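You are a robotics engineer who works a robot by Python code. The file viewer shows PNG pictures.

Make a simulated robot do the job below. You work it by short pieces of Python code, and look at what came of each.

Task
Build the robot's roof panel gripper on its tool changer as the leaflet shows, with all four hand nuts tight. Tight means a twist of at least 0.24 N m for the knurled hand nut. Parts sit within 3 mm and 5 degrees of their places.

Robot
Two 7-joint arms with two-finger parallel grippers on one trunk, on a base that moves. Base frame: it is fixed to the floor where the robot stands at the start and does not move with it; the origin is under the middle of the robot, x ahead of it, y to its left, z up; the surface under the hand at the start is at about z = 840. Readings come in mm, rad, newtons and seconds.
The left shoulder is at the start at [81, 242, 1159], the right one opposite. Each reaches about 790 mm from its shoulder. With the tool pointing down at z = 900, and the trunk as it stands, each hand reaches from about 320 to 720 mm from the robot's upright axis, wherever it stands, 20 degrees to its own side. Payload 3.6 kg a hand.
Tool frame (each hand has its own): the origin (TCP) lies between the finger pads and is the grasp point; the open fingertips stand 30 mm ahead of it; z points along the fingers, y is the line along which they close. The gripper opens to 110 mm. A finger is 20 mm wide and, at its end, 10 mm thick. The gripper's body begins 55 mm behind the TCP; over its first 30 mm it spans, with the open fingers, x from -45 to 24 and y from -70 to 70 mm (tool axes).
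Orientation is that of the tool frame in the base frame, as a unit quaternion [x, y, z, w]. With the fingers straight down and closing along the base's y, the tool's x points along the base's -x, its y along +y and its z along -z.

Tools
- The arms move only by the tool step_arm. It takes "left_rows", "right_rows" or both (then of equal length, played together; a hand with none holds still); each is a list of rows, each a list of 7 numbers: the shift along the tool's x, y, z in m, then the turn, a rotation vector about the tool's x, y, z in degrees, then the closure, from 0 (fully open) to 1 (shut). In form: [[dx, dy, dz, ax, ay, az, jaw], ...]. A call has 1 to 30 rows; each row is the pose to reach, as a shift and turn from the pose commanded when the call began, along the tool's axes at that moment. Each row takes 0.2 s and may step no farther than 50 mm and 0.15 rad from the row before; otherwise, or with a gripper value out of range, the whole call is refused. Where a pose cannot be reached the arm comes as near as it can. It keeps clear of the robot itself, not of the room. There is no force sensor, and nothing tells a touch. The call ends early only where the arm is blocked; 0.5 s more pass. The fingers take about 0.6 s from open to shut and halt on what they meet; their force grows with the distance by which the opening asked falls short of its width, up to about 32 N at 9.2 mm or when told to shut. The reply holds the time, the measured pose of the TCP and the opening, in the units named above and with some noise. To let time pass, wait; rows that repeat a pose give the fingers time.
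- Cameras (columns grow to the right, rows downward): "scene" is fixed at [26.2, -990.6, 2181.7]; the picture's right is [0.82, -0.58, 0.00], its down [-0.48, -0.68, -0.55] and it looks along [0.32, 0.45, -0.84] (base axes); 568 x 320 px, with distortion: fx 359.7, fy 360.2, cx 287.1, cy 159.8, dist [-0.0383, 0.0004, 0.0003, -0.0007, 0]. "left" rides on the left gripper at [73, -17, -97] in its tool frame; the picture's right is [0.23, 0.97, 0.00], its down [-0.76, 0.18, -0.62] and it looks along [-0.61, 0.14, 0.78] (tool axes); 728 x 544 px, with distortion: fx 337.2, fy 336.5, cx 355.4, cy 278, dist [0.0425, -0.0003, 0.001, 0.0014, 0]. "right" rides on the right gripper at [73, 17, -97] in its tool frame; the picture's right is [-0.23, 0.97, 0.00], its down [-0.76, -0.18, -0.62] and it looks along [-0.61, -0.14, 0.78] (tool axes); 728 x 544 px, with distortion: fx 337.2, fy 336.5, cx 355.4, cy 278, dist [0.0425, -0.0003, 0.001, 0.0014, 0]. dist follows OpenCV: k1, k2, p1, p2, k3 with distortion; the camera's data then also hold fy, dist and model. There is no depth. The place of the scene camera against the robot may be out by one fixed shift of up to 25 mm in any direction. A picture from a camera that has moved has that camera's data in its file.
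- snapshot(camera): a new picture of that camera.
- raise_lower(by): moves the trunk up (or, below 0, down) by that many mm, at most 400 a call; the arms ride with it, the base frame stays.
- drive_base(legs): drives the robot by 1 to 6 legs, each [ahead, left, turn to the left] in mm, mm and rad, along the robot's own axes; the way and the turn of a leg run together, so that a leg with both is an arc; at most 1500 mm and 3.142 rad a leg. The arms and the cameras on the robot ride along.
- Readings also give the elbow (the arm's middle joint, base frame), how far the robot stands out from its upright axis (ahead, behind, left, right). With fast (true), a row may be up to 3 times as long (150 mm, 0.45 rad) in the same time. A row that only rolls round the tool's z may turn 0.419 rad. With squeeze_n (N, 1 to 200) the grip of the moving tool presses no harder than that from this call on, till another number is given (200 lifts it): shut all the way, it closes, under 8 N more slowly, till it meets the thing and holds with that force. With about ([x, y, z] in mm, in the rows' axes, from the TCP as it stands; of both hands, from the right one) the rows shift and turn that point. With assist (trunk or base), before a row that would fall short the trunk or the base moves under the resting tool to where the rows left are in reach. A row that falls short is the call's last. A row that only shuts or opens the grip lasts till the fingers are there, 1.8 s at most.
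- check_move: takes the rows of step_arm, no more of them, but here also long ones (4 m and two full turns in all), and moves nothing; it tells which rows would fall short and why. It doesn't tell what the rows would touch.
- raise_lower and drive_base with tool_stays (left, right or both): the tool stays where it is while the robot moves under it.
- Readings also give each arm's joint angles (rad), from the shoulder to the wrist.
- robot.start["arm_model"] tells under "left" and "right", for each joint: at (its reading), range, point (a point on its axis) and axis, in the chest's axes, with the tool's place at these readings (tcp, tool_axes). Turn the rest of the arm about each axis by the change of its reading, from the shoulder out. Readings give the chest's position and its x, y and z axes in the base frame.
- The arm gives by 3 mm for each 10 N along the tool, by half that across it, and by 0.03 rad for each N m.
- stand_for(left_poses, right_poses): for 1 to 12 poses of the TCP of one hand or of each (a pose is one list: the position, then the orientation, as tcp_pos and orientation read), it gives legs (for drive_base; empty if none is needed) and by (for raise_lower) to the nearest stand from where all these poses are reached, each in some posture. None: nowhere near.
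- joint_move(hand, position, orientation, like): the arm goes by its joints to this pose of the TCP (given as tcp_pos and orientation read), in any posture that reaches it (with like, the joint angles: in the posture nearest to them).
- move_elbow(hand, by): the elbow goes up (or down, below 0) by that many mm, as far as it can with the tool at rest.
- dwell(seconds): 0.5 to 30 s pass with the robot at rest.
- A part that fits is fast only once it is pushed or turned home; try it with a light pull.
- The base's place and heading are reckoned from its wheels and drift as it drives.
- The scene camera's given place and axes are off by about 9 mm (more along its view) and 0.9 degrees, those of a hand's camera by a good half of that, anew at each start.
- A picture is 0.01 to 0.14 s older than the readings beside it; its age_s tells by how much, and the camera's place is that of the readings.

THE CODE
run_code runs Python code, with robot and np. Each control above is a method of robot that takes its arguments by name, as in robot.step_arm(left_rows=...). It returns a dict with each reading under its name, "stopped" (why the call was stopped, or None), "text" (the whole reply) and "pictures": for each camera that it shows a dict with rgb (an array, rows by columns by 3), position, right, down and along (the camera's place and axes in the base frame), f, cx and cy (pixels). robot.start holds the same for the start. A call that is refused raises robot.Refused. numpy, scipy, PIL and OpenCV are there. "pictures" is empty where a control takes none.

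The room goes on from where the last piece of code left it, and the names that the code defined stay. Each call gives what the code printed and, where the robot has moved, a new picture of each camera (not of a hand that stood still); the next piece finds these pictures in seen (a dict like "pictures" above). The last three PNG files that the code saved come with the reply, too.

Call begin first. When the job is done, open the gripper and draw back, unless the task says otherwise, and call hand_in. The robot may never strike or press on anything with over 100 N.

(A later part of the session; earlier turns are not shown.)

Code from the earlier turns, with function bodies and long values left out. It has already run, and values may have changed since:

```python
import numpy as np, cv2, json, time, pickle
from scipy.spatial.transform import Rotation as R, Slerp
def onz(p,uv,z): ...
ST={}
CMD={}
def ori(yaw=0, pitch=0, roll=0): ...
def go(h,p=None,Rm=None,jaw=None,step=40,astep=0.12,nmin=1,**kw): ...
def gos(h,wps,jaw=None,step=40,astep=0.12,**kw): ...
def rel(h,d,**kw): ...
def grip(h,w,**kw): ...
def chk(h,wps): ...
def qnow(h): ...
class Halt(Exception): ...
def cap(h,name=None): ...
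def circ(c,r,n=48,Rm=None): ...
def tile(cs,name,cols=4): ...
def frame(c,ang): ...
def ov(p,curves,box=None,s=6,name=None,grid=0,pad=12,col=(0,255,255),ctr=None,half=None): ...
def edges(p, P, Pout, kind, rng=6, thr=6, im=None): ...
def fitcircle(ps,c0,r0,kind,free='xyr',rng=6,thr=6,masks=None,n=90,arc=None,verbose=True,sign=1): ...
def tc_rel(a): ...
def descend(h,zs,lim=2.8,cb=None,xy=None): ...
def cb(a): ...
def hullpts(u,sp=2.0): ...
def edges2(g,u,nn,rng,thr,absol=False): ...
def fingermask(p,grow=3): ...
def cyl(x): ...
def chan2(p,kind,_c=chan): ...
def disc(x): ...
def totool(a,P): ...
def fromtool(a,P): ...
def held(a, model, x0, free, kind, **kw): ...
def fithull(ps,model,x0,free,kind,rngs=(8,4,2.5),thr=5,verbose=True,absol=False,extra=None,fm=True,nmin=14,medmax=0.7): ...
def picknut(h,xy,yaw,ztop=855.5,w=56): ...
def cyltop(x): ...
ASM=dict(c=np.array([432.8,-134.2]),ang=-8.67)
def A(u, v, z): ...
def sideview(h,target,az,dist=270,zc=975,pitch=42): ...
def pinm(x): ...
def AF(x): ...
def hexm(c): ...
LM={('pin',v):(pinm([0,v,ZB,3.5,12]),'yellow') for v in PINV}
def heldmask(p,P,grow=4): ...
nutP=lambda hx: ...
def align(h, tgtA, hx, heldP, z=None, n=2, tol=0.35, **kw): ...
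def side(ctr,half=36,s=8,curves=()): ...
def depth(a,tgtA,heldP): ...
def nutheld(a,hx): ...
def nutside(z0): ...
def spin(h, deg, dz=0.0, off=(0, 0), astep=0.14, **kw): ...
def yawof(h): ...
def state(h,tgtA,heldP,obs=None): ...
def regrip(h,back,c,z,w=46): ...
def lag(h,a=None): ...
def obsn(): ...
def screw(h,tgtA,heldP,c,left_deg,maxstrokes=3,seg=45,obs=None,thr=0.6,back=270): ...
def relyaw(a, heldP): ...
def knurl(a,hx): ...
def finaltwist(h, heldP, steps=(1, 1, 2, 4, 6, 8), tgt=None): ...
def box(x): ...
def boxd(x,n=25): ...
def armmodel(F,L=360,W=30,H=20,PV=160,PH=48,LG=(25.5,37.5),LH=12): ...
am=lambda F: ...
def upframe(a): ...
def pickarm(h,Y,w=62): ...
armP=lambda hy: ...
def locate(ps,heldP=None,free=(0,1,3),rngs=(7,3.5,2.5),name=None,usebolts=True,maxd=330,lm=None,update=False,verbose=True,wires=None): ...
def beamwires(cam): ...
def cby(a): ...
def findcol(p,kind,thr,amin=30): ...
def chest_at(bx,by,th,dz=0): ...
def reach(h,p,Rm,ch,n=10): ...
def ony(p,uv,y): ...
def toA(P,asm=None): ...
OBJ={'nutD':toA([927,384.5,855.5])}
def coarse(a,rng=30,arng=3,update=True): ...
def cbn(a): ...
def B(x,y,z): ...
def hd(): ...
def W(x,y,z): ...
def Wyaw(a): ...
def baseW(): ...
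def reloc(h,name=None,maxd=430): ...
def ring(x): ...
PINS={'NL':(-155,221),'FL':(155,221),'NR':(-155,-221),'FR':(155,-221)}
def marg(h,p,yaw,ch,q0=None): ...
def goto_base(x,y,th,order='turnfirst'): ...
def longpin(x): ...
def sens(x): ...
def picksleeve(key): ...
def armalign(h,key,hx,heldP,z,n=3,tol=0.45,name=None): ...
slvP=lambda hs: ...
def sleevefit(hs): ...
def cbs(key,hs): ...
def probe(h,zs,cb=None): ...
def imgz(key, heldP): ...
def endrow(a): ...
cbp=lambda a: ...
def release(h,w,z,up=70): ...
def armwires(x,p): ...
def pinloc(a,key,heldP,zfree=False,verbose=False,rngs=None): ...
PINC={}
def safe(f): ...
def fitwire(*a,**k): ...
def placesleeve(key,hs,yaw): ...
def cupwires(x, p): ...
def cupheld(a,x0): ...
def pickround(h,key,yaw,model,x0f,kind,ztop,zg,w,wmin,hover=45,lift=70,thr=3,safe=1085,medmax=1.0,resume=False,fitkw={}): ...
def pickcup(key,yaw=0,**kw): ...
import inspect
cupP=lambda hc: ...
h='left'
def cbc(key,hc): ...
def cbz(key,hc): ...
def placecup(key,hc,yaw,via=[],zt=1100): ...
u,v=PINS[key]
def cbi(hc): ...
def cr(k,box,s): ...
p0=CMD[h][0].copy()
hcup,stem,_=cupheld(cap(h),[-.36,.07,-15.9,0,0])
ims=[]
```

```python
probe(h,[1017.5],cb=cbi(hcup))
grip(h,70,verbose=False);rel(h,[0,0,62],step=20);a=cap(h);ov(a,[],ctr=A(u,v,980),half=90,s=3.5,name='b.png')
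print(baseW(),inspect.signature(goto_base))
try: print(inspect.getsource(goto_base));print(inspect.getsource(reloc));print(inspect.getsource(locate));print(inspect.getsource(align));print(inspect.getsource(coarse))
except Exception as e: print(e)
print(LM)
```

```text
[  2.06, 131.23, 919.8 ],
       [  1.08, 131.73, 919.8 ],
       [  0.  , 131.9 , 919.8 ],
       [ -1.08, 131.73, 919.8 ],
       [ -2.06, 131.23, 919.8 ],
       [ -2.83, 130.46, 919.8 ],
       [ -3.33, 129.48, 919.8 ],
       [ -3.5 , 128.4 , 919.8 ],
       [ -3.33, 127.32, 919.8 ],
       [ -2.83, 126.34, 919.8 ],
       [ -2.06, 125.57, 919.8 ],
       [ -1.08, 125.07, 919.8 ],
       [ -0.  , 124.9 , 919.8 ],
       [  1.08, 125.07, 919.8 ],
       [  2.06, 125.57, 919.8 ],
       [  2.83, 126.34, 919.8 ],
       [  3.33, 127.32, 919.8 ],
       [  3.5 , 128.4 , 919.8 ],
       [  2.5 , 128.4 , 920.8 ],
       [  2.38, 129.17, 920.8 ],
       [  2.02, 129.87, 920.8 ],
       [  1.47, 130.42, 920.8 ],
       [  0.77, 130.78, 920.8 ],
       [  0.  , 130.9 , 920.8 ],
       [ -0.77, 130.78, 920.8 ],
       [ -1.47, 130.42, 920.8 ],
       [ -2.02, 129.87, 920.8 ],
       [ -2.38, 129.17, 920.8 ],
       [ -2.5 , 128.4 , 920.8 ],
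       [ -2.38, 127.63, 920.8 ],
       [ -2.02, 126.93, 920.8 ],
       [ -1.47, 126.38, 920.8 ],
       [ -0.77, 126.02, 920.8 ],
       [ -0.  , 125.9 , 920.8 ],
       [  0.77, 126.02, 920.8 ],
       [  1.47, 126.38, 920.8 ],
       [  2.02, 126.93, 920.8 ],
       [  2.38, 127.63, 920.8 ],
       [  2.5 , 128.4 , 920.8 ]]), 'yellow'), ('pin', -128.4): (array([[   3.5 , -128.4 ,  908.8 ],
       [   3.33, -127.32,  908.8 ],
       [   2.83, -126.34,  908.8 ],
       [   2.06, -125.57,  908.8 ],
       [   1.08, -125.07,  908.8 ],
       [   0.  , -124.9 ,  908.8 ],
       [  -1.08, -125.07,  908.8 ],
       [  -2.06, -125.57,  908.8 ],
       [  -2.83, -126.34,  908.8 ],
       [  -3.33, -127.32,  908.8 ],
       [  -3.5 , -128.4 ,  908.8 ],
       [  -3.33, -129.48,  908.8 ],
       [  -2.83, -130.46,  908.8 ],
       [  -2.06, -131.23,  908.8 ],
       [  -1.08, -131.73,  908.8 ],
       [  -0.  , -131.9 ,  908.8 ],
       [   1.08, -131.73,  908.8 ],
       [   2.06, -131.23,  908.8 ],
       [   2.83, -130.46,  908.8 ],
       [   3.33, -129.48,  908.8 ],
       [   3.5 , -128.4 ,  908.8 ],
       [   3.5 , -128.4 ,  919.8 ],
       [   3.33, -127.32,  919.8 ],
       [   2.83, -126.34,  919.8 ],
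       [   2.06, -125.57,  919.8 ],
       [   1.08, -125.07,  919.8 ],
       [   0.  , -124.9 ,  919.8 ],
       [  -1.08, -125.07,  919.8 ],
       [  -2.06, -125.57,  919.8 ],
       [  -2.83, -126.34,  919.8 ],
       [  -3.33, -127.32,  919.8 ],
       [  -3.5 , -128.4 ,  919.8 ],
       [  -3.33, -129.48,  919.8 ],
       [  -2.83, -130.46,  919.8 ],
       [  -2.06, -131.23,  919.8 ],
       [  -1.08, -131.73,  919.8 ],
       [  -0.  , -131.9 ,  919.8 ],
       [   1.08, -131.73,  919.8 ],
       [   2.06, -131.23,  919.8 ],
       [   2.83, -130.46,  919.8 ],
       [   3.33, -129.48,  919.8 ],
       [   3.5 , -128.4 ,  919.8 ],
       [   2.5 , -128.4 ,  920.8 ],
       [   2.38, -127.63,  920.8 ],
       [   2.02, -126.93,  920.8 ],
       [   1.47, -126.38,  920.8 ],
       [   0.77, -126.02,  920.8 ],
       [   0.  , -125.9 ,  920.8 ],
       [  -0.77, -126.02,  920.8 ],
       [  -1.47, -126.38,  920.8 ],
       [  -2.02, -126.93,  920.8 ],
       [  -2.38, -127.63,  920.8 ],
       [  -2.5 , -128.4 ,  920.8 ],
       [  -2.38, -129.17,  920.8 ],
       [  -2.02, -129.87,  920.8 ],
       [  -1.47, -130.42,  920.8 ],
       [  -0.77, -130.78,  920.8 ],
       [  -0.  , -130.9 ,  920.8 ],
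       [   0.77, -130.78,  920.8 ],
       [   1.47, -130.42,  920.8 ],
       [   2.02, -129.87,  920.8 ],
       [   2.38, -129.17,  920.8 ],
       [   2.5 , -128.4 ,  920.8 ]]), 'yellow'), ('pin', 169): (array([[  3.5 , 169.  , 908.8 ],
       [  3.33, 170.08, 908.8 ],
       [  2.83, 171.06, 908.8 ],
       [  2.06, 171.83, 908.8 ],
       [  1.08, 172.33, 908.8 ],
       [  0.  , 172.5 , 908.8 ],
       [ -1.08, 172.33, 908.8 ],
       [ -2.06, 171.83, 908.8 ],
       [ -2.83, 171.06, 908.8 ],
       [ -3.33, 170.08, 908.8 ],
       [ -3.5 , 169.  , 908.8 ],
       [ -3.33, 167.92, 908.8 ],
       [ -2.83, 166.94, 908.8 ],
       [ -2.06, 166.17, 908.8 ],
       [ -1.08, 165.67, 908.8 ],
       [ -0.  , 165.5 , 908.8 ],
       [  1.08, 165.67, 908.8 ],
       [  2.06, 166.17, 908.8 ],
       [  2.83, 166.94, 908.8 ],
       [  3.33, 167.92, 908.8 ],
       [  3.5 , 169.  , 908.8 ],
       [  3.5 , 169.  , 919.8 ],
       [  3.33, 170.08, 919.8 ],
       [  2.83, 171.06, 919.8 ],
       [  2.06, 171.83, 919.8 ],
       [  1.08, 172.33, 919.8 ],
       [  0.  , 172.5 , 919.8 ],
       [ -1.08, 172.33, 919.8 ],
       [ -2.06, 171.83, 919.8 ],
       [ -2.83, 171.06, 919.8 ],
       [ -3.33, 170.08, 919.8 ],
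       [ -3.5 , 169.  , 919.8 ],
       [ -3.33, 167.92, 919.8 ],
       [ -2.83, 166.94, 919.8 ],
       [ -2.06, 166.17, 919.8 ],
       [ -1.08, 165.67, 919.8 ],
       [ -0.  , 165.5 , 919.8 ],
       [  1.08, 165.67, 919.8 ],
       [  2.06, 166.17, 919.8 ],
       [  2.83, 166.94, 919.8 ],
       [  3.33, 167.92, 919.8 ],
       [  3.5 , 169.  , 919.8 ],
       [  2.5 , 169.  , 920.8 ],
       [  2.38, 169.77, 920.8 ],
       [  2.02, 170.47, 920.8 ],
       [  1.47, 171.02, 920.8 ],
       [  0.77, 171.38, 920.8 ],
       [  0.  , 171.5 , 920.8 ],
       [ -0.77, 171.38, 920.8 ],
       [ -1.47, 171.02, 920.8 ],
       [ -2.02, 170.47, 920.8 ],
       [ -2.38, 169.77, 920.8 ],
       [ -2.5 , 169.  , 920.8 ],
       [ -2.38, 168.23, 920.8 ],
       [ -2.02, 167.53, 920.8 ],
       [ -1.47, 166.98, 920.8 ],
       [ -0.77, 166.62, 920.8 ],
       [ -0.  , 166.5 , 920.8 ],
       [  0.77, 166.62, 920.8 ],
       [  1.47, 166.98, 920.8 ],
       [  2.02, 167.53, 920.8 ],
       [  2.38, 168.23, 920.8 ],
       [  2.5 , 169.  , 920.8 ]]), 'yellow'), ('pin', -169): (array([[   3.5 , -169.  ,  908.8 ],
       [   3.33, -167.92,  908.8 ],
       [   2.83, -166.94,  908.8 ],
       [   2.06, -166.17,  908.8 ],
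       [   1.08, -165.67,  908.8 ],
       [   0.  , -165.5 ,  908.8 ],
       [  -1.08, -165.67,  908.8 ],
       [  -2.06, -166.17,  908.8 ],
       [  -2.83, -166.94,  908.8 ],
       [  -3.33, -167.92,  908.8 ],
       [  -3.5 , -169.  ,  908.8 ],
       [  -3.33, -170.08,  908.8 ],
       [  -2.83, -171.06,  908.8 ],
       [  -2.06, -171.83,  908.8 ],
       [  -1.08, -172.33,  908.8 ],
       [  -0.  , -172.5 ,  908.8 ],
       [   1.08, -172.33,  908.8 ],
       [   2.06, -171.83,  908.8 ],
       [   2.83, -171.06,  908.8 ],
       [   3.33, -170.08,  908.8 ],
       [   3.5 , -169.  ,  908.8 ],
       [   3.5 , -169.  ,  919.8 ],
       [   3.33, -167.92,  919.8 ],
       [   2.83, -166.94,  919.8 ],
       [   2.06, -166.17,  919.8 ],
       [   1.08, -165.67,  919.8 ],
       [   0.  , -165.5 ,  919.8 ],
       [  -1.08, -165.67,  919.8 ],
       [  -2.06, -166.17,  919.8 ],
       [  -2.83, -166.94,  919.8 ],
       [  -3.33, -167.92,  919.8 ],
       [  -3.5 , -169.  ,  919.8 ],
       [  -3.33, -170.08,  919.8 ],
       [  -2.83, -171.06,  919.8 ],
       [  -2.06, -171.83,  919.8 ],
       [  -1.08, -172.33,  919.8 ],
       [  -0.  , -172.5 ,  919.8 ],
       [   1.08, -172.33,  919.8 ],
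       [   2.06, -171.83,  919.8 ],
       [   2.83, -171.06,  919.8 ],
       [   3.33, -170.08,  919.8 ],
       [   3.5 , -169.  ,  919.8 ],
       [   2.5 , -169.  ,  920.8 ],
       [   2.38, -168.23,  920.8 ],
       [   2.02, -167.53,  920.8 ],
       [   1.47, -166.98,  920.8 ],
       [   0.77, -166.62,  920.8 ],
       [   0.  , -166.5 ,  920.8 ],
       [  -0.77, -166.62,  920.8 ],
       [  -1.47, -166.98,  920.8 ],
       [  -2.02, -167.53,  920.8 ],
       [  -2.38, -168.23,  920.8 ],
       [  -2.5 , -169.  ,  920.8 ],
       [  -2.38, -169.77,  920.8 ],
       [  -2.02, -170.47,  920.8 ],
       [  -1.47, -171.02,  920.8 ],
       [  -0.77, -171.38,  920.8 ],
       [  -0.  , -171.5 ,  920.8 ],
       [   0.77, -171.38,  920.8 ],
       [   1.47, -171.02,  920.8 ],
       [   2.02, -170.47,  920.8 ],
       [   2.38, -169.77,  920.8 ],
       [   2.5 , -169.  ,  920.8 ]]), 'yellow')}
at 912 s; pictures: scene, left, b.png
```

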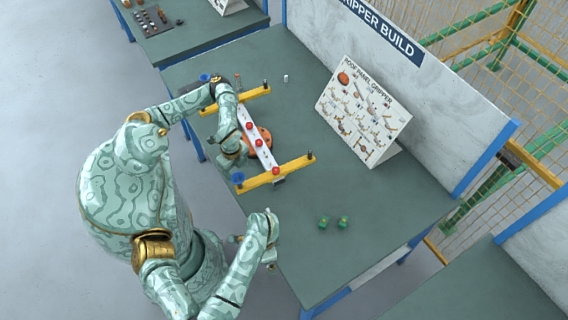

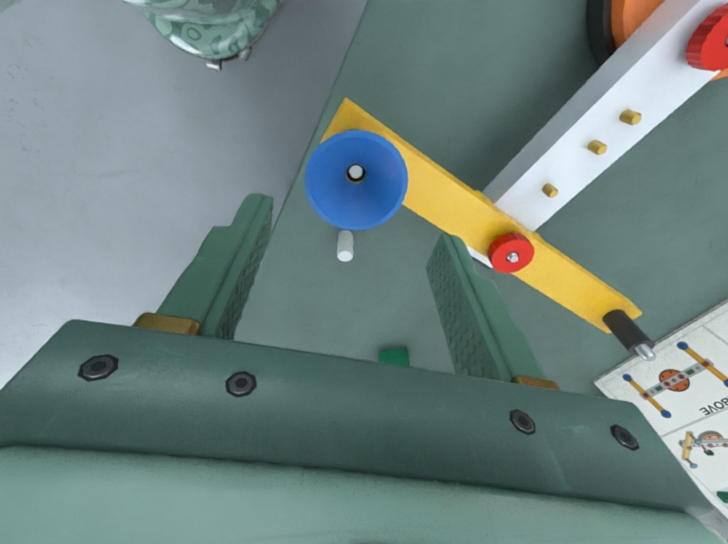

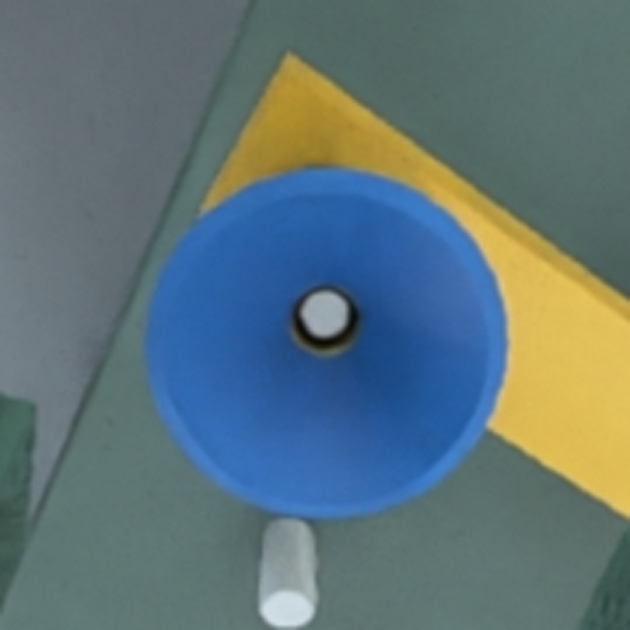

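```python
print(list(LM.keys()),baseW(),ST['stands out'],ST['chest position'],ST['trunk travel left (down, up)'])
OBJ['cap1']=np.r_[toA(onz(a,[345,255],879))[:2],839.5] if True else 0
print(OBJ['cap1'])
gos(h,[(A(0,60,1085),ori(ASM['ang']-30))])
```

```text
[('pin', 0), ('pin', 104.4), ('pin', -104.4), ('pin', 128.4), ('pin', -128.4), ('pin', 169), ('pin', -169)] (array([-120.07, -243.93]), np.float64(-19.237437934196677)) [454.0, 311.0, 381.0, 581.0] [-49.7, -264.7, 1165.7] [-279.0, 484.0]
[ -91.31 -333.66  839.5 ]
left pos [ 453.7  -89.1 1084. ] ypr [-40.5   -0.03  -0.25] w 70.3 err [-3.42 -0.01 -1.  ] [-0.18  0.19  0.14] t 914.1
at 914 s; pictures: scene, left
```

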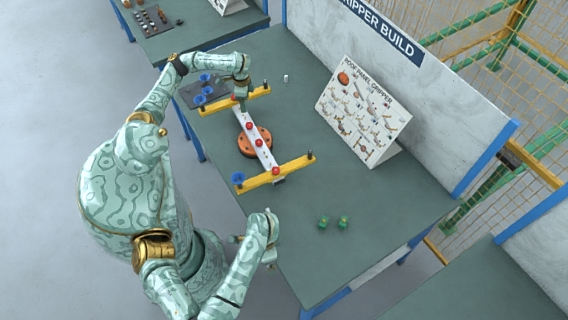

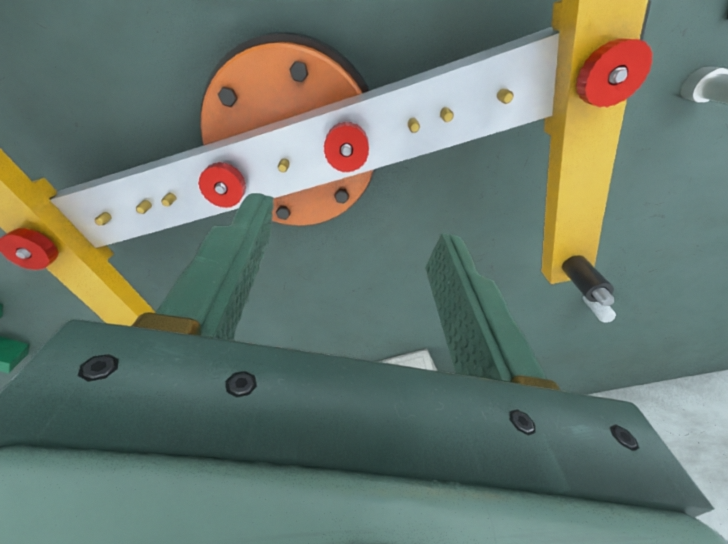

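```python
gos(h,[(A(-40,60,1085),None)],verbose=False)
goto_base(-25,-245,-19.3);a=reloc(h,'a.png')
print(chk('left',[(A(*OBJ['C3'][:2],1085),ori(Wyaw(0))),(A(*OBJ['C3'][:2],896),ori(Wyaw(0))),(A(*OBJ['C3'][:2],1085),ori(Wyaw(0))),(A(*PINS['FL'],1085),ori(ASM['ang']-30)),(A(*PINS['FL'],1010),ori(ASM['ang']-30))]))
print(chk('left',[(A(*OBJ['C4'][:2],1085),ori(Wyaw(0))),(A(*OBJ['C4'][:2],896),ori(Wyaw(0))),(A(*OBJ['C4'][:2],1085),ori(Wyaw(0))),(A(*PINS['FR'],1085),ori(ASM['ang']-60)),(A(*PINS['FR'],1010),ori(ASM['ang']-60))]))
```

```text
legs [[90.03, 30.28, 0.0]]
['t: 916.9', 'trunk travel left (down, up): [-278.0, 485.0]', 'robot x, y, heading: [-11.2, -244.5, -0.368]', 'stands out: [484.0, 320.0, 589.0, 581.0]'] None
left pos [ 510.7  -88.3 1084.8] ypr [-40.6   -0.07  -0.15] w 70.3 err [-6.82 -2.23 -0.2 ] [-0.07  0.15  0.14] t 916.9
right pos [ 253.2 -672.1 1119.5] ypr [-21.2   -0.02   0.11] w 109.6 err [-3.75 -0.46 -0.7 ] [ 0.11 -0.02 -0.12] t 916.9
left pos [ 510.2  -88.3 1085. ] ypr [-40.6   -0.07  -0.15] w 70.3 err [-0.5  0.   0.2] [-0.07  0.15  0.14] t 917.3
right pos [ 252.8 -672.1 1120. ] ypr [-21.2   -0.02   0.11] w 109.6 err [0.1 0.1 0.4] [ 0.11 -0.02 -0.12] t 918.0
coarse 1717.0 [-4.  0.] 0.0
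locate [ 445.44 -147.95    0.    -10.62] d [-1.1   0.39] [0, 104.4, -104.4, 128.4, -128.4, -169] bolts 0 edge pts 216 med 0.31
base in start frame (array([ -20.13, -244.23]), np.float64(-19.362862160896285))
every row is in reach
every row is in reach
at 918 s; pictures: scene, right, left, a.png
```

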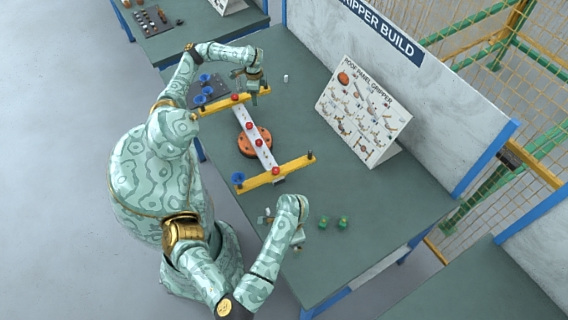

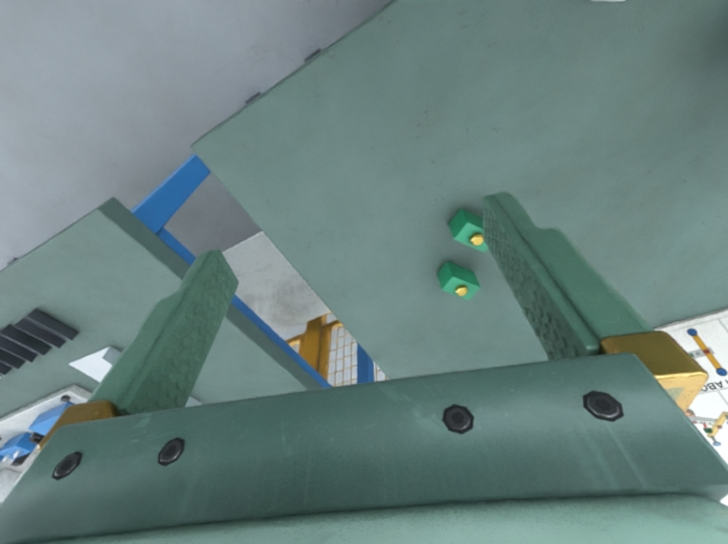

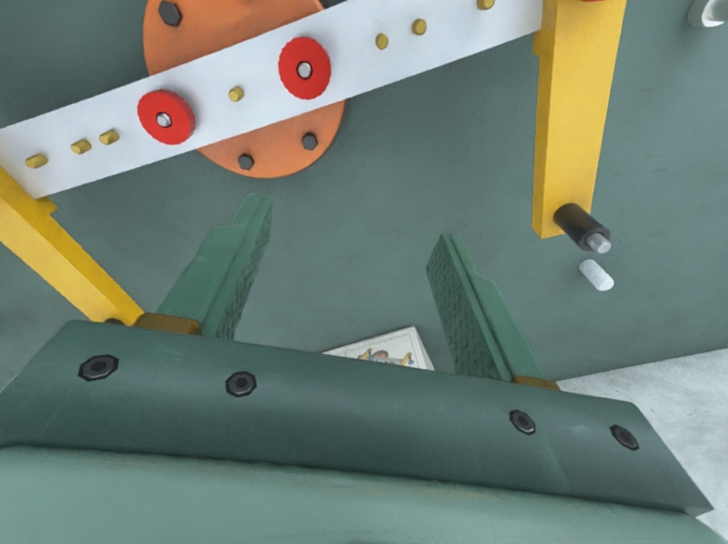

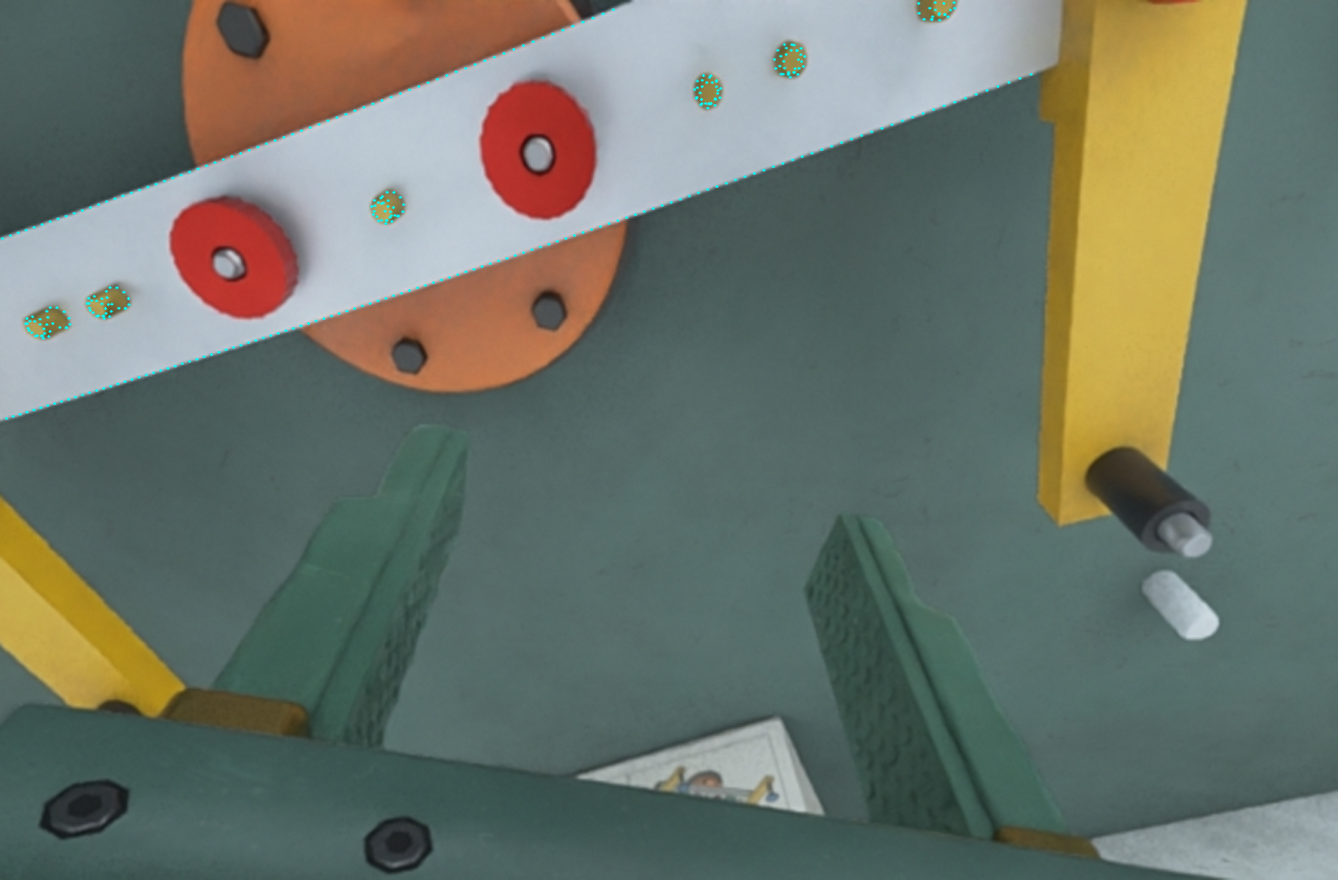

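```python
hcup,stem=pickcup('C3')
```

```text
fit [426.94 244.87 876.7   28.1 ] n [161] med 0.09
in tool [-1.42  2.92 69.59]
left pos [428.1 245.4 897.6] ypr [-2.06 -0.11 -0.12] w 67.8 err [ 0.23 -0.25  1.1 ] [-0.11  0.12 -0.34] t 923.5
fit [426.77 244.05 876.7   28.1 ] n [200] med 0.32
in tool [ 0.77 -1.84 19.94]
fit [425.95 244.11 876.7   28.1 ] n [191] med 0.25
in tool [ 0.65 -0.05 19.27]
left pos [426.4 243.7 895.3] ypr [-1.72 -0.11 -0.23] w 54.2 err [-0.72 -0.32 -1.2 ] [-0.23  0.12  0.  ] t 925.4
fit [ -0.69   0.06 -19.27  28.1 ] n [142] med 0.19
left pos [426.  243.4 965.9] ypr [-1.72 -0.11 -0.23] w 54.2 err [-1.12 -0.62 -0.6 ] [-0.23  0.12  0.  ] t 927.4
fit [ -0.68   0.06 -19.27  28.1 ] n [142] med 0.24
cup [ -0.57   0.09 -19.44  -0.49   0.01] stem end [ -0.29   0.09 -51.14]
at 927 s; pictures: scene, left, a.png
```

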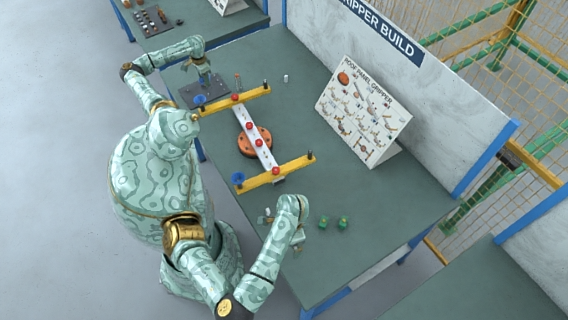

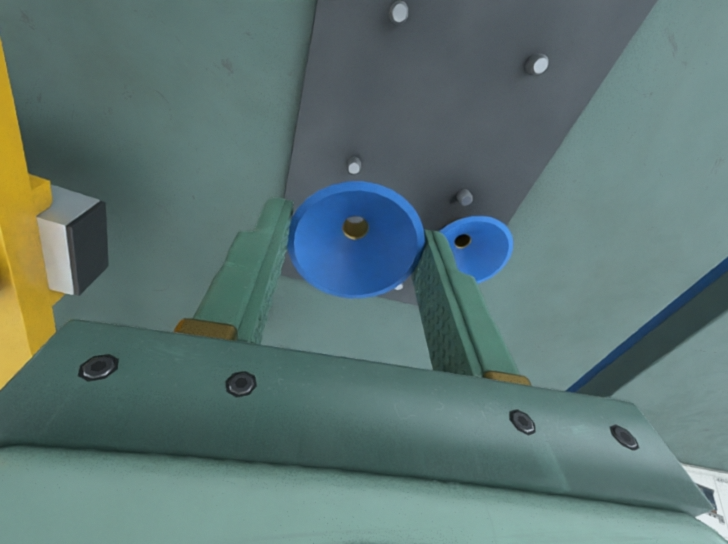

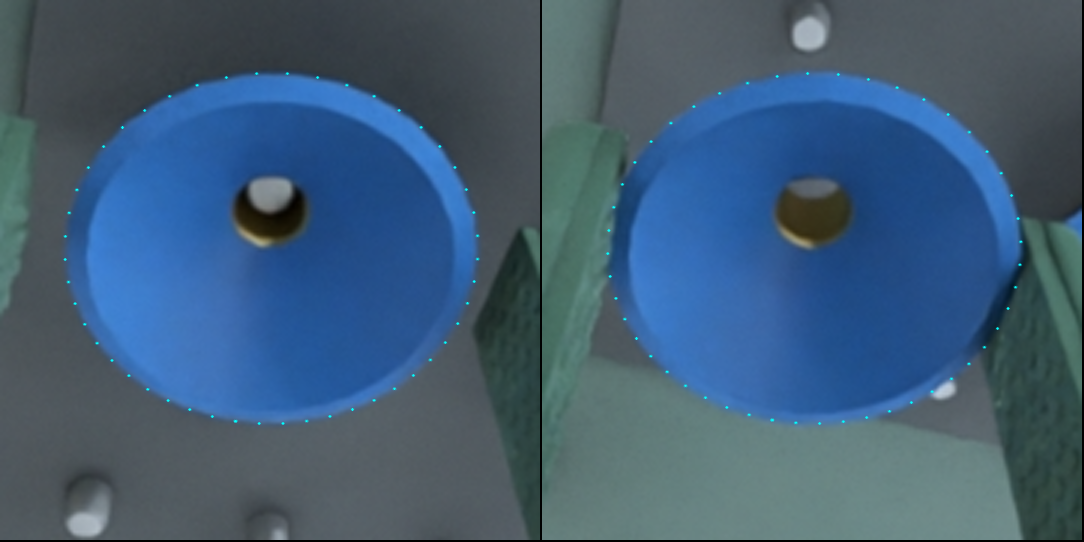

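```python
key='FL';u,v=PINS[key];PINC.pop(key,None)
gos(h,[(np.r_[CMD[h][0][:2],1090],None),(A(u,v,1090),ori(ASM['ang']-40)),(A(u,v,1080),None)],verbose=False);print(qnow(h),ST['left_elbow'])
a=cap(h);hcup,stem,_=cupheld(a,hcup);F=pinloc(a,key,cupP(hcup),verbose=True);print(totool(a,F([u,0,52])),hcup,stem)
ov(a,[circ(F([u,0,0]),10,26),circ(F([u,0,40]),10,26),circ(F([u,0,52]),4,16)]+am(F)[:6],ctr=F([u,0,30]),half=100,s=4,name='a.png')
```

```text
[ 1.77  1.15 -1.22  1.32  2.48 -2.51  0.62] [393.2, 148.1, 1170.3]
wire [484.2   68.72 929.8  -10.88 350.    36.    20.  ] n 183 med 0.06
[ 0.62 -3.03 98.81] [ -0.53   0.1  -19.47  -0.56   0.02] [ -0.21   0.11 -51.17]
at 930 s; pictures: scene, left, a.png
```

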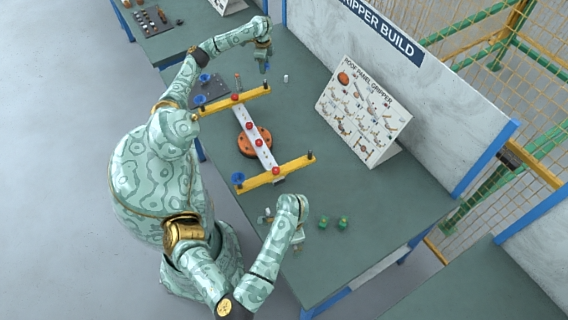

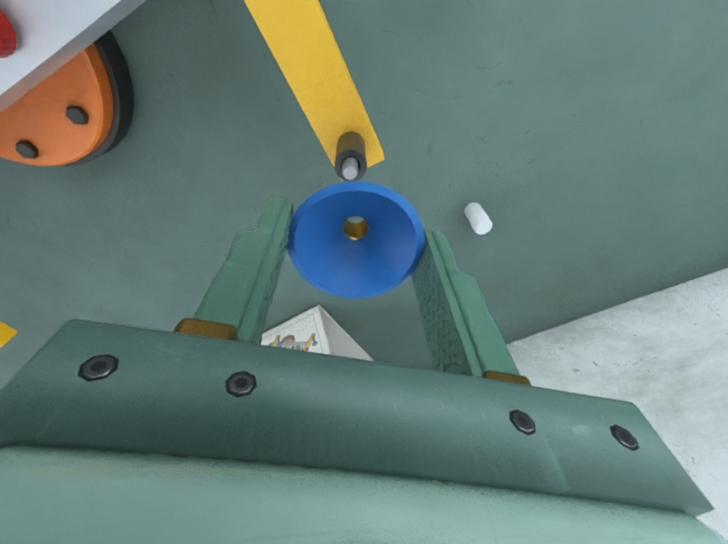

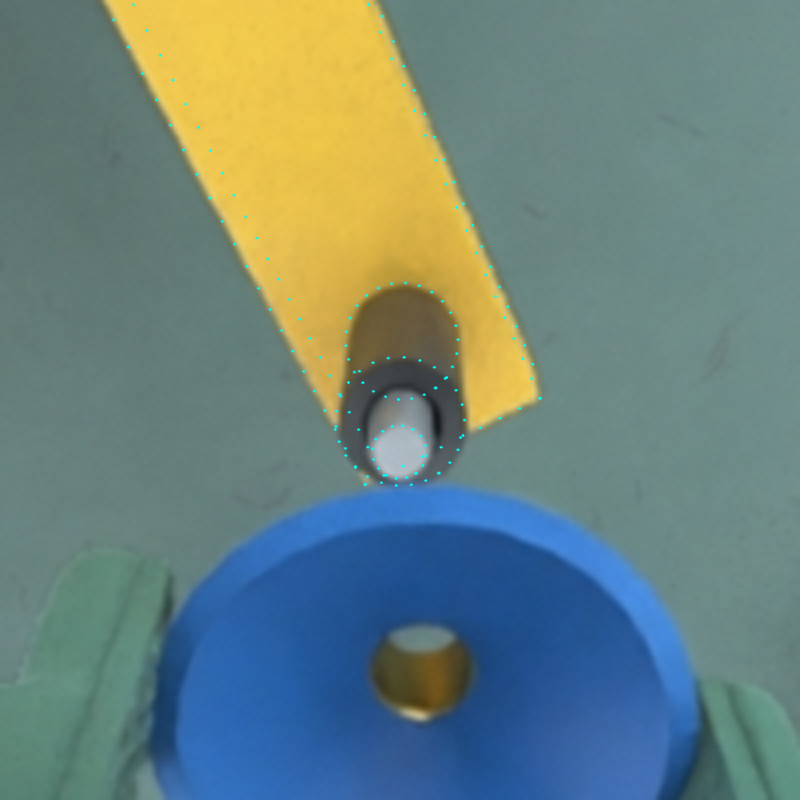

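```python
_armwires=armwires if '_armwires' not in globals() else _armwires
def armwires(x,p):
    out=_armwires(x,p);F=frame(x[:3],x[3]);c=R.from_euler('z',-x[3],degrees=True).apply(p['position']-x[:3])
    for uu in(155,-155):
        az=np.arctan2(c[1],c[0]-uu);t=az+np.radians(np.linspace(-60,60,22));n=np.c_[np.cos(t),np.sin(t),0*t]
        out.append((F(n*10+[uu,0,0]),F(n*9+[uu,0,0]),'yellow'))
    return out
F2=pinloc(a,key,cupP(hcup),verbose=True);print(totool(a,F2([u,0,52])))
def seatcup(key,hc):
    h='left';u,v=PINS[key]
    a=cap(h);hc,stem,_=cupheld(a,hc);print(hc,stem);dz=-stem[2]-51.8
    if abs(hc[3])>2 or abs(hc[4])>2: raise Halt()
    a,e=armalign(h,key,stem,cupP(hc),1039+dz,tol=0.55)
    c1=ov(a,[],ctr=A(u,v,970),half=100,s=3.2)
    for z in [1035,1032,1030,1028,1025]:
        go(h,np.r_[CMD[h][0][:2],z+dz],verbose=False,step=10);a=cap(h);e,er=lag(h,a);d,x=cbc(key,hc)(a);print(z,'lag',e,d,x)
        if e[2]>3 or x is None or abs(x[3])>3.5 or abs(x[4])>3.5 or x[2]>hc[2]+1.5: print('!!! caught');raise Halt()
    ims.clear();probe(h,[z+dz for z in(1021,1018,1016,1021,1022.7)],cb=cbi(hc))
    tile([c1]+ims,'b.png',3)
seatcup(key,hcup)
```

```text
wire [484.47  68.64 929.8  -10.87 350.    36.    20.  ] n 204 med 0.08
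[ 0.41 -2.84 98.81]
[ -0.51   0.1  -19.49  -0.59   0.03] [ -0.19   0.12 -51.19]
wire [484.46  68.63 929.8  -10.86 350.    36.    20.  ] n 204 med 0.08
  pin top in tool [ 0.42 -2.84 98.81] offset [ 0.24 -2.96]
  pin top in tool [ 0.21  0.74 56.64] offset [0.03 0.62]
  pin top in tool [ 0.75  0.28 55.69] offset [0.57 0.16]
  pin top in tool [-0.24  1.05 56.28] offset [-0.42  0.93]
1035 lag [ 0.74 -0.45 -0.27] [-0.42  0.97 52.41] [ -0.47   0.12 -19.61  -0.66   0.03]
1032 lag [ 0.98  0.14 -0.8 ] [-0.38  0.87 49.06] [ -0.37   0.16 -19.78  -0.85   0.13]
1030 lag [ 0.5  -0.74  0.35] [ 0.41  1.07 47.82] [ -0.4    0.15 -19.72  -0.82   0.15]
1028 lag [ 1.08 -0.42 -0.1 ] [ 0.31  0.58 45.52] [ -0.41   0.14 -19.69  -0.79   0.11]
1025 lag [0.03 0.13 0.69] [-0.05  0.65 43.04] [ -0.46   0.13 -19.6   -0.67   0.21]
z 1020.4 lag [0.18 0.26 1.59] true z 1022.0 w 54.2 (array([ -0.46,   0.13, -19.6 ,  -0.69,   0.21]), array([ 636.38,   39.93, 1021.44]))
z 1017.4 lag [ 0.36 -0.34  2.6 ] true z 1020.0 w 54.2 (array([ -0.51,   0.14, -19.48,  -0.12,   0.13]), array([ 636.5 ,   39.53, 1019.11]))
z 1015.4 lag [0.22 0.04 4.2 ] true z 1019.6 w 54.2 (array([ -0.47,   0.14, -19.53,  -0.05,   0.18]), array([ 636.41,   39.79, 1018.16]))
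z 1020.4 lag [ 0.45  0.15 -0.32] true z 1020.1 w 54.2 (array([ -0.48,   0.12, -19.52,  -0.04,   0.12]), array([ 636.56,   39.86, 1020.18]))
z 1022.1 lag [ 1.09 -0.04 -1.43] true z 1020.7 w 54.2 (array([ -0.51,   0.12, -19.46,  -0.06,   0.1 ]), array([ 636.98,   39.73, 1021.14]))
at 940 s; pictures: scene, left, b.png
```

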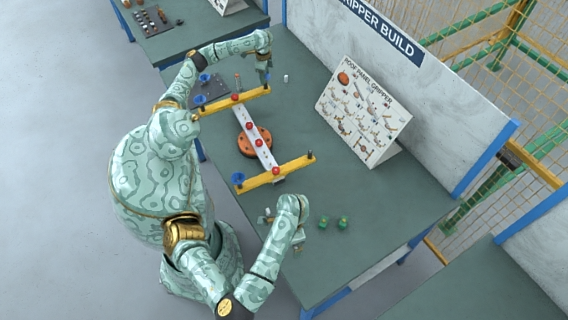

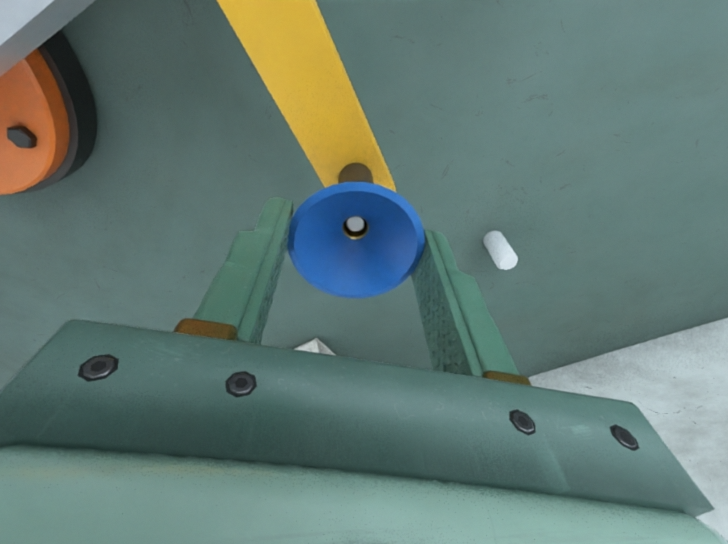

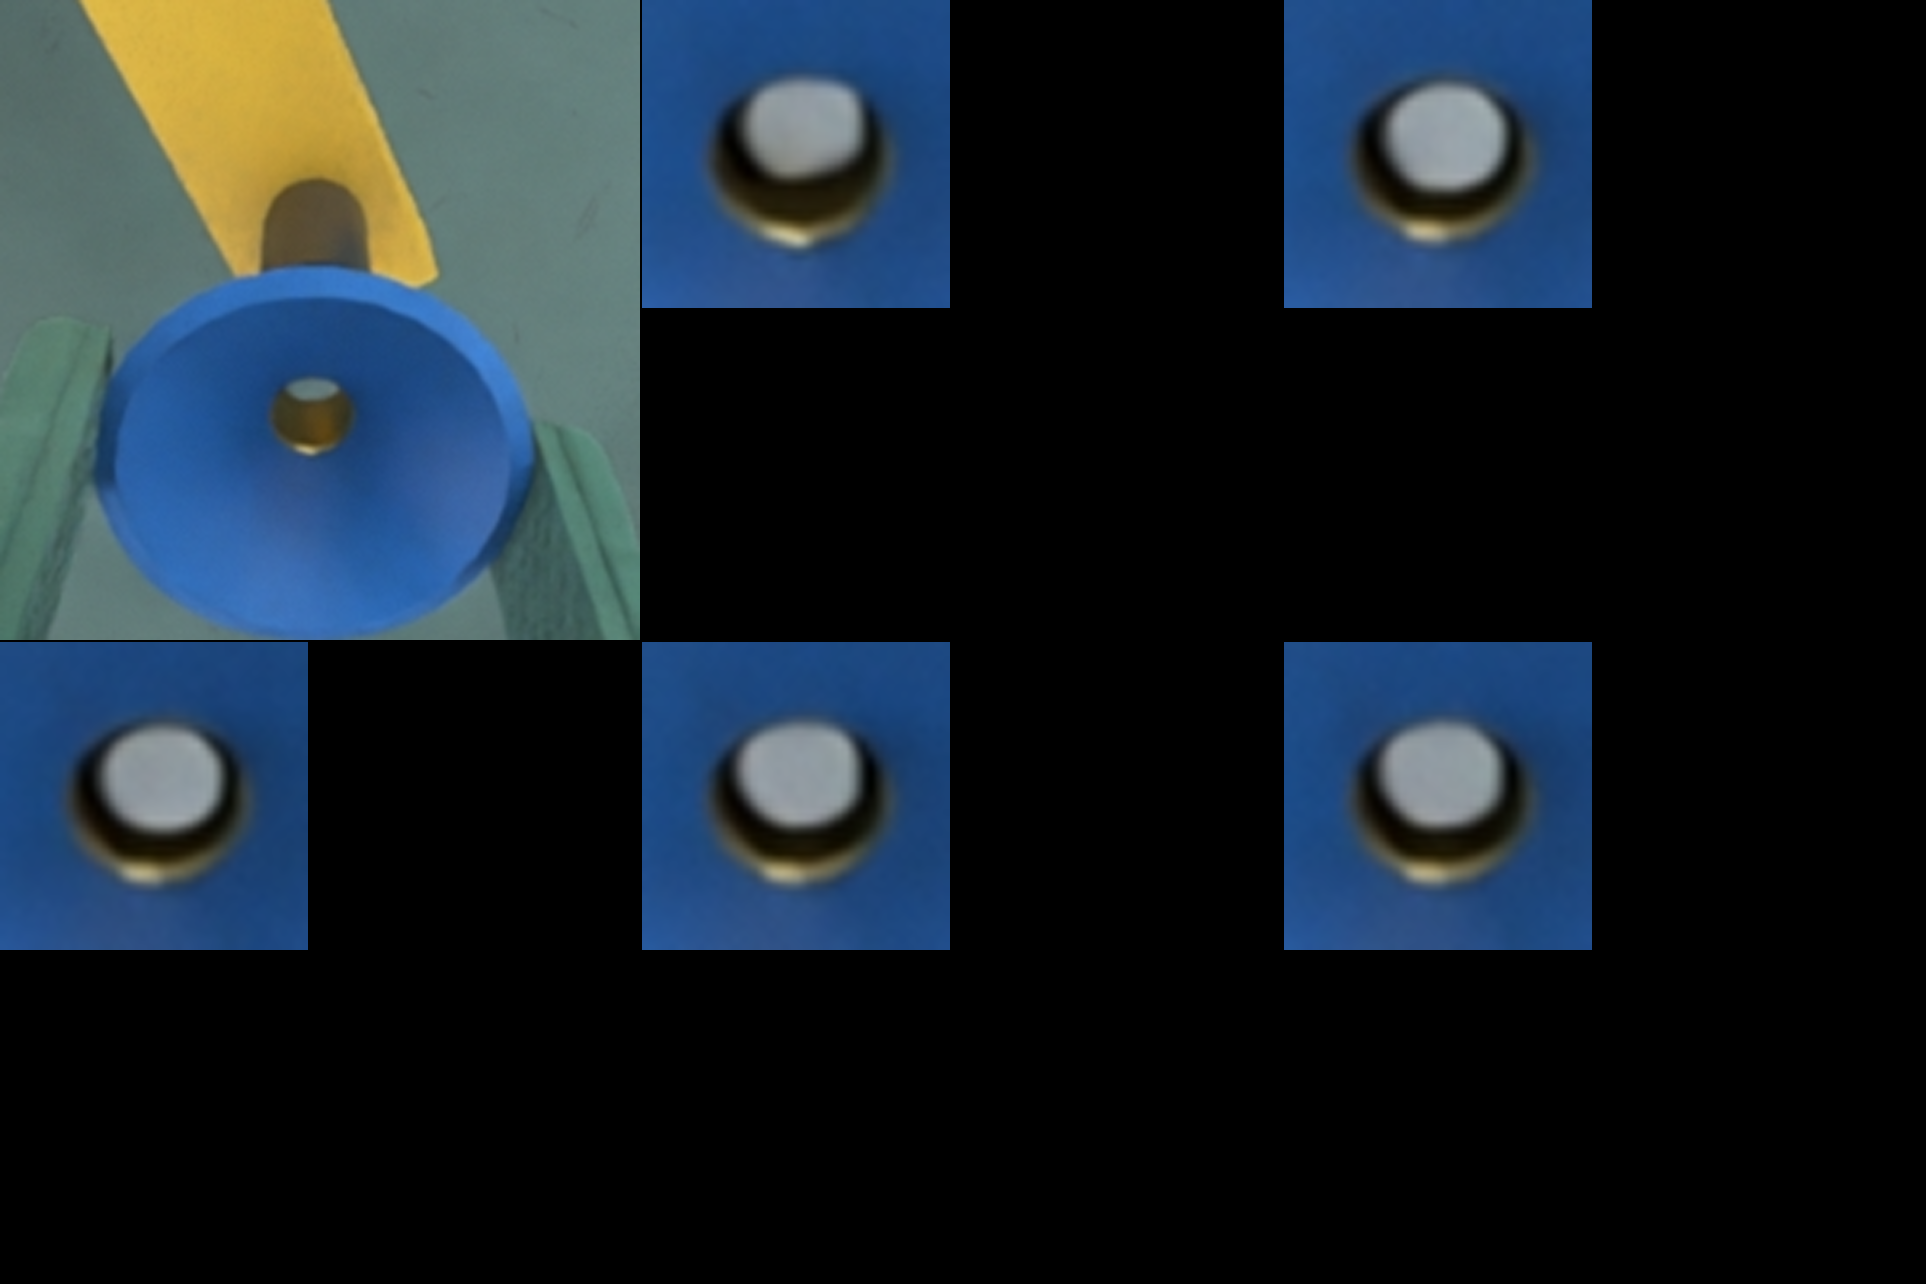

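```python
ims.clear();probe(h,[1022.8,1020.5],cb=cbi(hcup));tile(ims,'b.png',2)
```

```text
z 1022.8 lag [ 2.08 -0.11 -2.11] true z 1020.7 w 54.2 (array([ -0.5 ,   0.12, -19.48,  -0.1 ,   0.1 ]), array([ 637.64,   39.68, 1021.41]))
z 1020.5 lag [ 1.99 -0.11  0.15] true z 1020.6 w 54.2 (array([ -0.51,   0.11, -19.45,  -0.07,   0.09]), array([ 637.58,   39.69, 1020.6 ]))
at 940 s; pictures: scene, b.png
```

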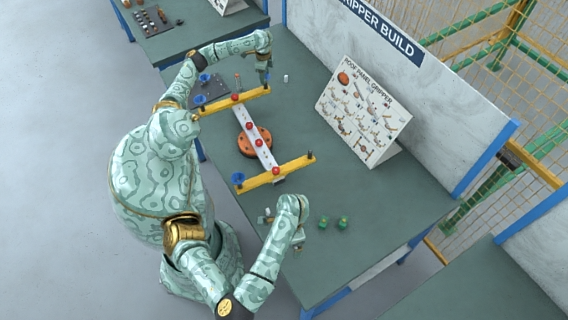

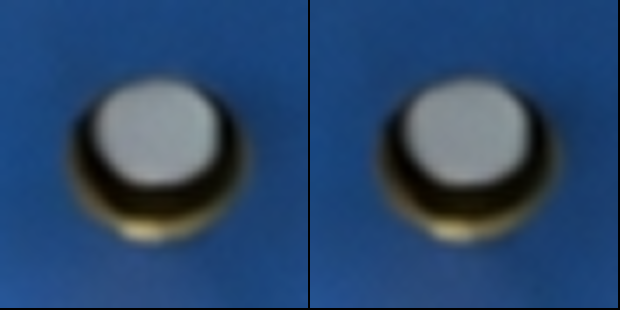

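```python
grip(h,70,verbose=False);rel(h,[0,0,68],step=20);a=cap(h);ov(a,[],ctr=A(u,v,980),half=90,s=3.5,name='b.png')
F=pinloc(a,key,None,verbose=True)
hcup,stem=pickcup('C4')
```

```text
left pos [ 636.5   41.2 1089.4] ypr [-50.77  -0.05  -0.15] w 70.1 err [0.24 1.44 0.9 ] [-0.05  0.15 -0.15] t 942.2
wire [485.52  69.27 929.8  -10.96 350.    36.    20.  ] n 168 med 0.07
fit [458.29 328.27 876.7   28.1 ] n [164] med 0.08
in tool [ 1.75 -1.04 69.59]
left pos [459.  328.2 897.3] ypr [-1.6   0.   -0.23] w 67.5 err [-0.22  0.34  0.8 ] [-0.23  0.    0.12] t 946.8
fit [458.92 328.27 876.7   28.1 ] n [188] med 0.14
in tool [ 0.51  0.42 20.17]
left pos [458.7 328.2 897.4] ypr [-1.6  -0.11 -0.23] w 54.5 err [-0.52  0.34  0.9 ] [-0.23  0.12  0.12] t 948.0
fit [ -0.5    0.04 -20.17  28.1 ] n [142] med 0.14
left pos [458.1 326.9 966.8] ypr [-1.6  -0.11 -0.12] w 54.5 err [-1.12 -0.96  0.3 ] [-0.11  0.12  0.12] t 949.7
fit [ -0.48   0.05 -20.17  28.1 ] n [142] med 0.12
cup [ -0.34   0.07 -20.4   -0.13   0.14] stem end [ -0.27   0.15 -52.1 ]
at 950 s; pictures: scene, left, b.png, a.png
```

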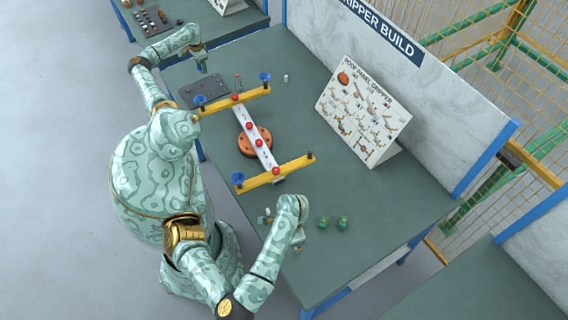

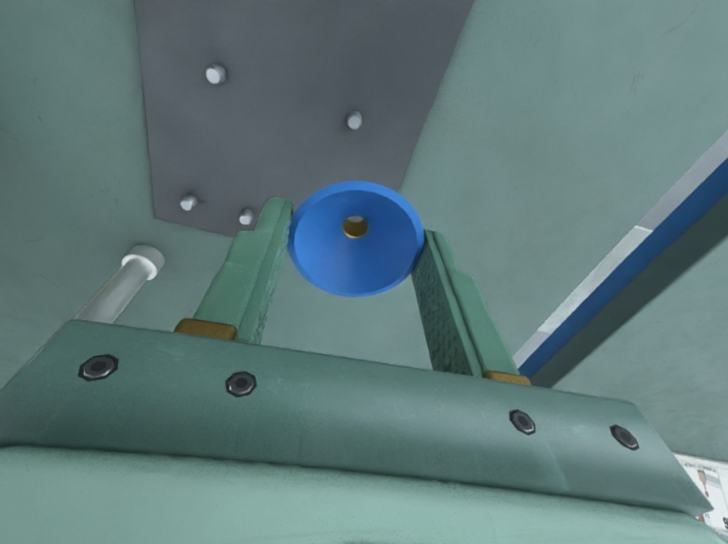

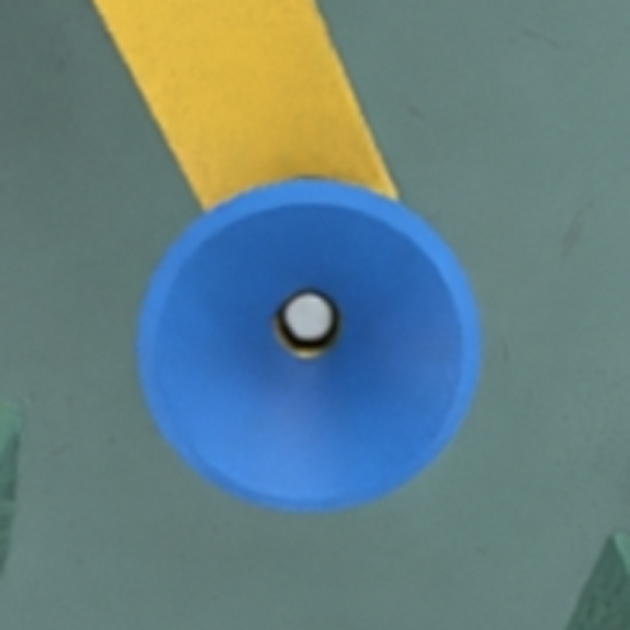

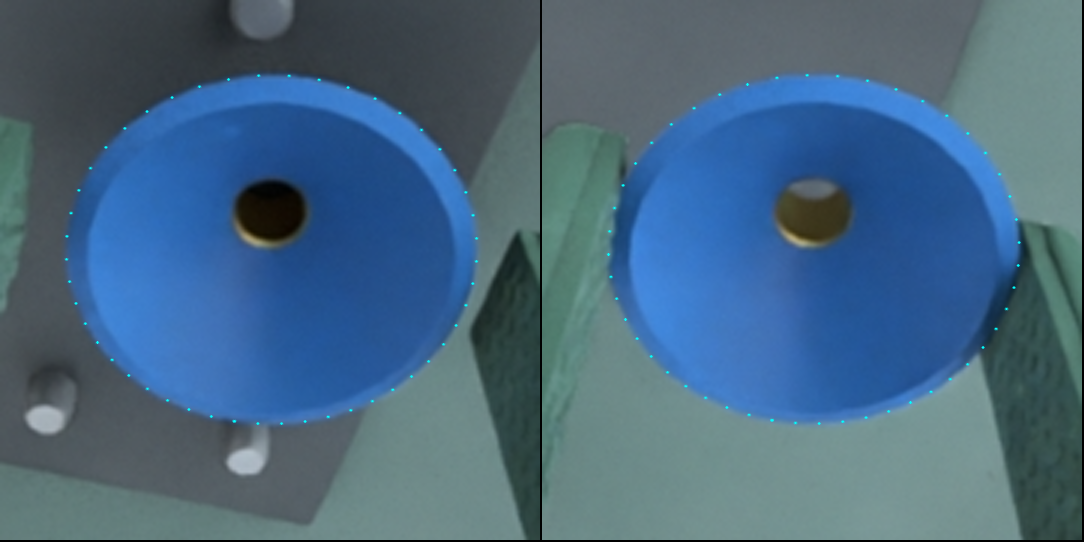

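```python
key='FR';u,v=PINS[key];PINC.pop(key,None)
wp=[(np.r_[CMD[h][0][:2],1095],CMD[h][1]),(A(20,150,1095),ori(ASM['ang']-25)),(A(u,v,1085),ori(ASM['ang']-60)),(A(u,v,1078),ori(ASM['ang']-60))]
print(chk(h,wp+[(A(u,v,1010),ori(ASM['ang']-60))]))
gos(h,wp,verbose=False);print(qnow(h),ST['left_elbow'])
a=cap(h);F=pinloc(a,key,cupP(hcup),verbose=True)
ov(a,[circ(F([u,0,0]),10,26),circ(F([u,0,40]),10,26),circ(F([u,0,52]),4,16)]+am(F)[:6],ctr=F([u,0,30]),half=100,s=4,name='a.png')
seatcup(key,hcup)
```

```text
every row is in reach
[ 1.79  0.17 -1.25  1.11  2.37 -2.4   0.97] [449.2, -138.7, 1182.0]
wire [ 405.72 -363.08  929.8   -10.74  350.     36.     20.  ] n 231 med 0.12
[ -0.32   0.09 -20.27  -0.17   0.06] [ -0.22   0.13 -51.97]
wire [ 405.73 -363.09  929.8   -10.73  350.     36.     20.  ] n 232 med 0.12
  pin top in tool [ 1.65  2.68 95.58] offset [1.43 2.56]
  pin top in tool [ 0.78 -1.24 56.1 ] offset [ 0.55 -1.36]
  pin top in tool [ 0.18  0.41 57.16] offset [-0.05  0.28]
1035 lag [ 0.24 -1.09 -0.78] [ 0.7   0.28 52.85] [ -0.3    0.09 -20.34  -0.3    0.1 ]
1032 lag [-0.34  0.01 -0.18] [-0.23  0.48 50.25] [ -0.28   0.08 -20.35  -0.3    0.16]
1030 lag [ 0.11 -0.87  0.39] [ 0.27 -0.02 48.63] [ -0.27   0.1  -20.38  -0.34   0.23]
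1028 lag [-0.03 -0.33 -0.17] [-0.01  0.46 46.25] [ -0.29   0.08 -20.33  -0.28   0.21]
1025 lag [ 0.02 -0.69  0.22] [-0.12  0.47 43.51] [ -0.37   0.06 -20.19  -0.13   0.2 ]
z 1021.2 lag [0.12 0.63 0.96] true z 1022.1 w 54.5 (array([ -0.35,   0.07, -20.21,  -0.78,   0.22]), array([ 557.89, -391.07, 1021.8 ]))
z 1018.2 lag [ 0.82 -0.28  2.59] true z 1020.8 w 54.5 (array([ -0.35,   0.07, -20.18,  -0.01,   0.15]), array([ 558.35, -391.67, 1019.87]))
z 1016.2 lag [ 0.83 -0.27  4.57] true z 1020.7 w 54.5 (array([ -0.36,   0.1 , -20.14,   0.13,   0.1 ]), array([ 558.36, -391.66, 1019.18]))
z 1021.2 lag [ 0.78 -0.3  -0.33] true z 1020.8 w 54.5 (array([ -0.35,   0.09, -20.15,   0.08,   0.08]), array([ 558.33, -391.68, 1020.95]))
z 1022.9 lag [ 0.73 -0.27 -2.  ] true z 1020.9 w 54.5 (array([ -0.36,   0.08, -20.17,   0.03,   0.09]), array([ 558.29, -391.66, 1021.55]))
at 962 s; pictures: scene, left, a.png, b.png
```

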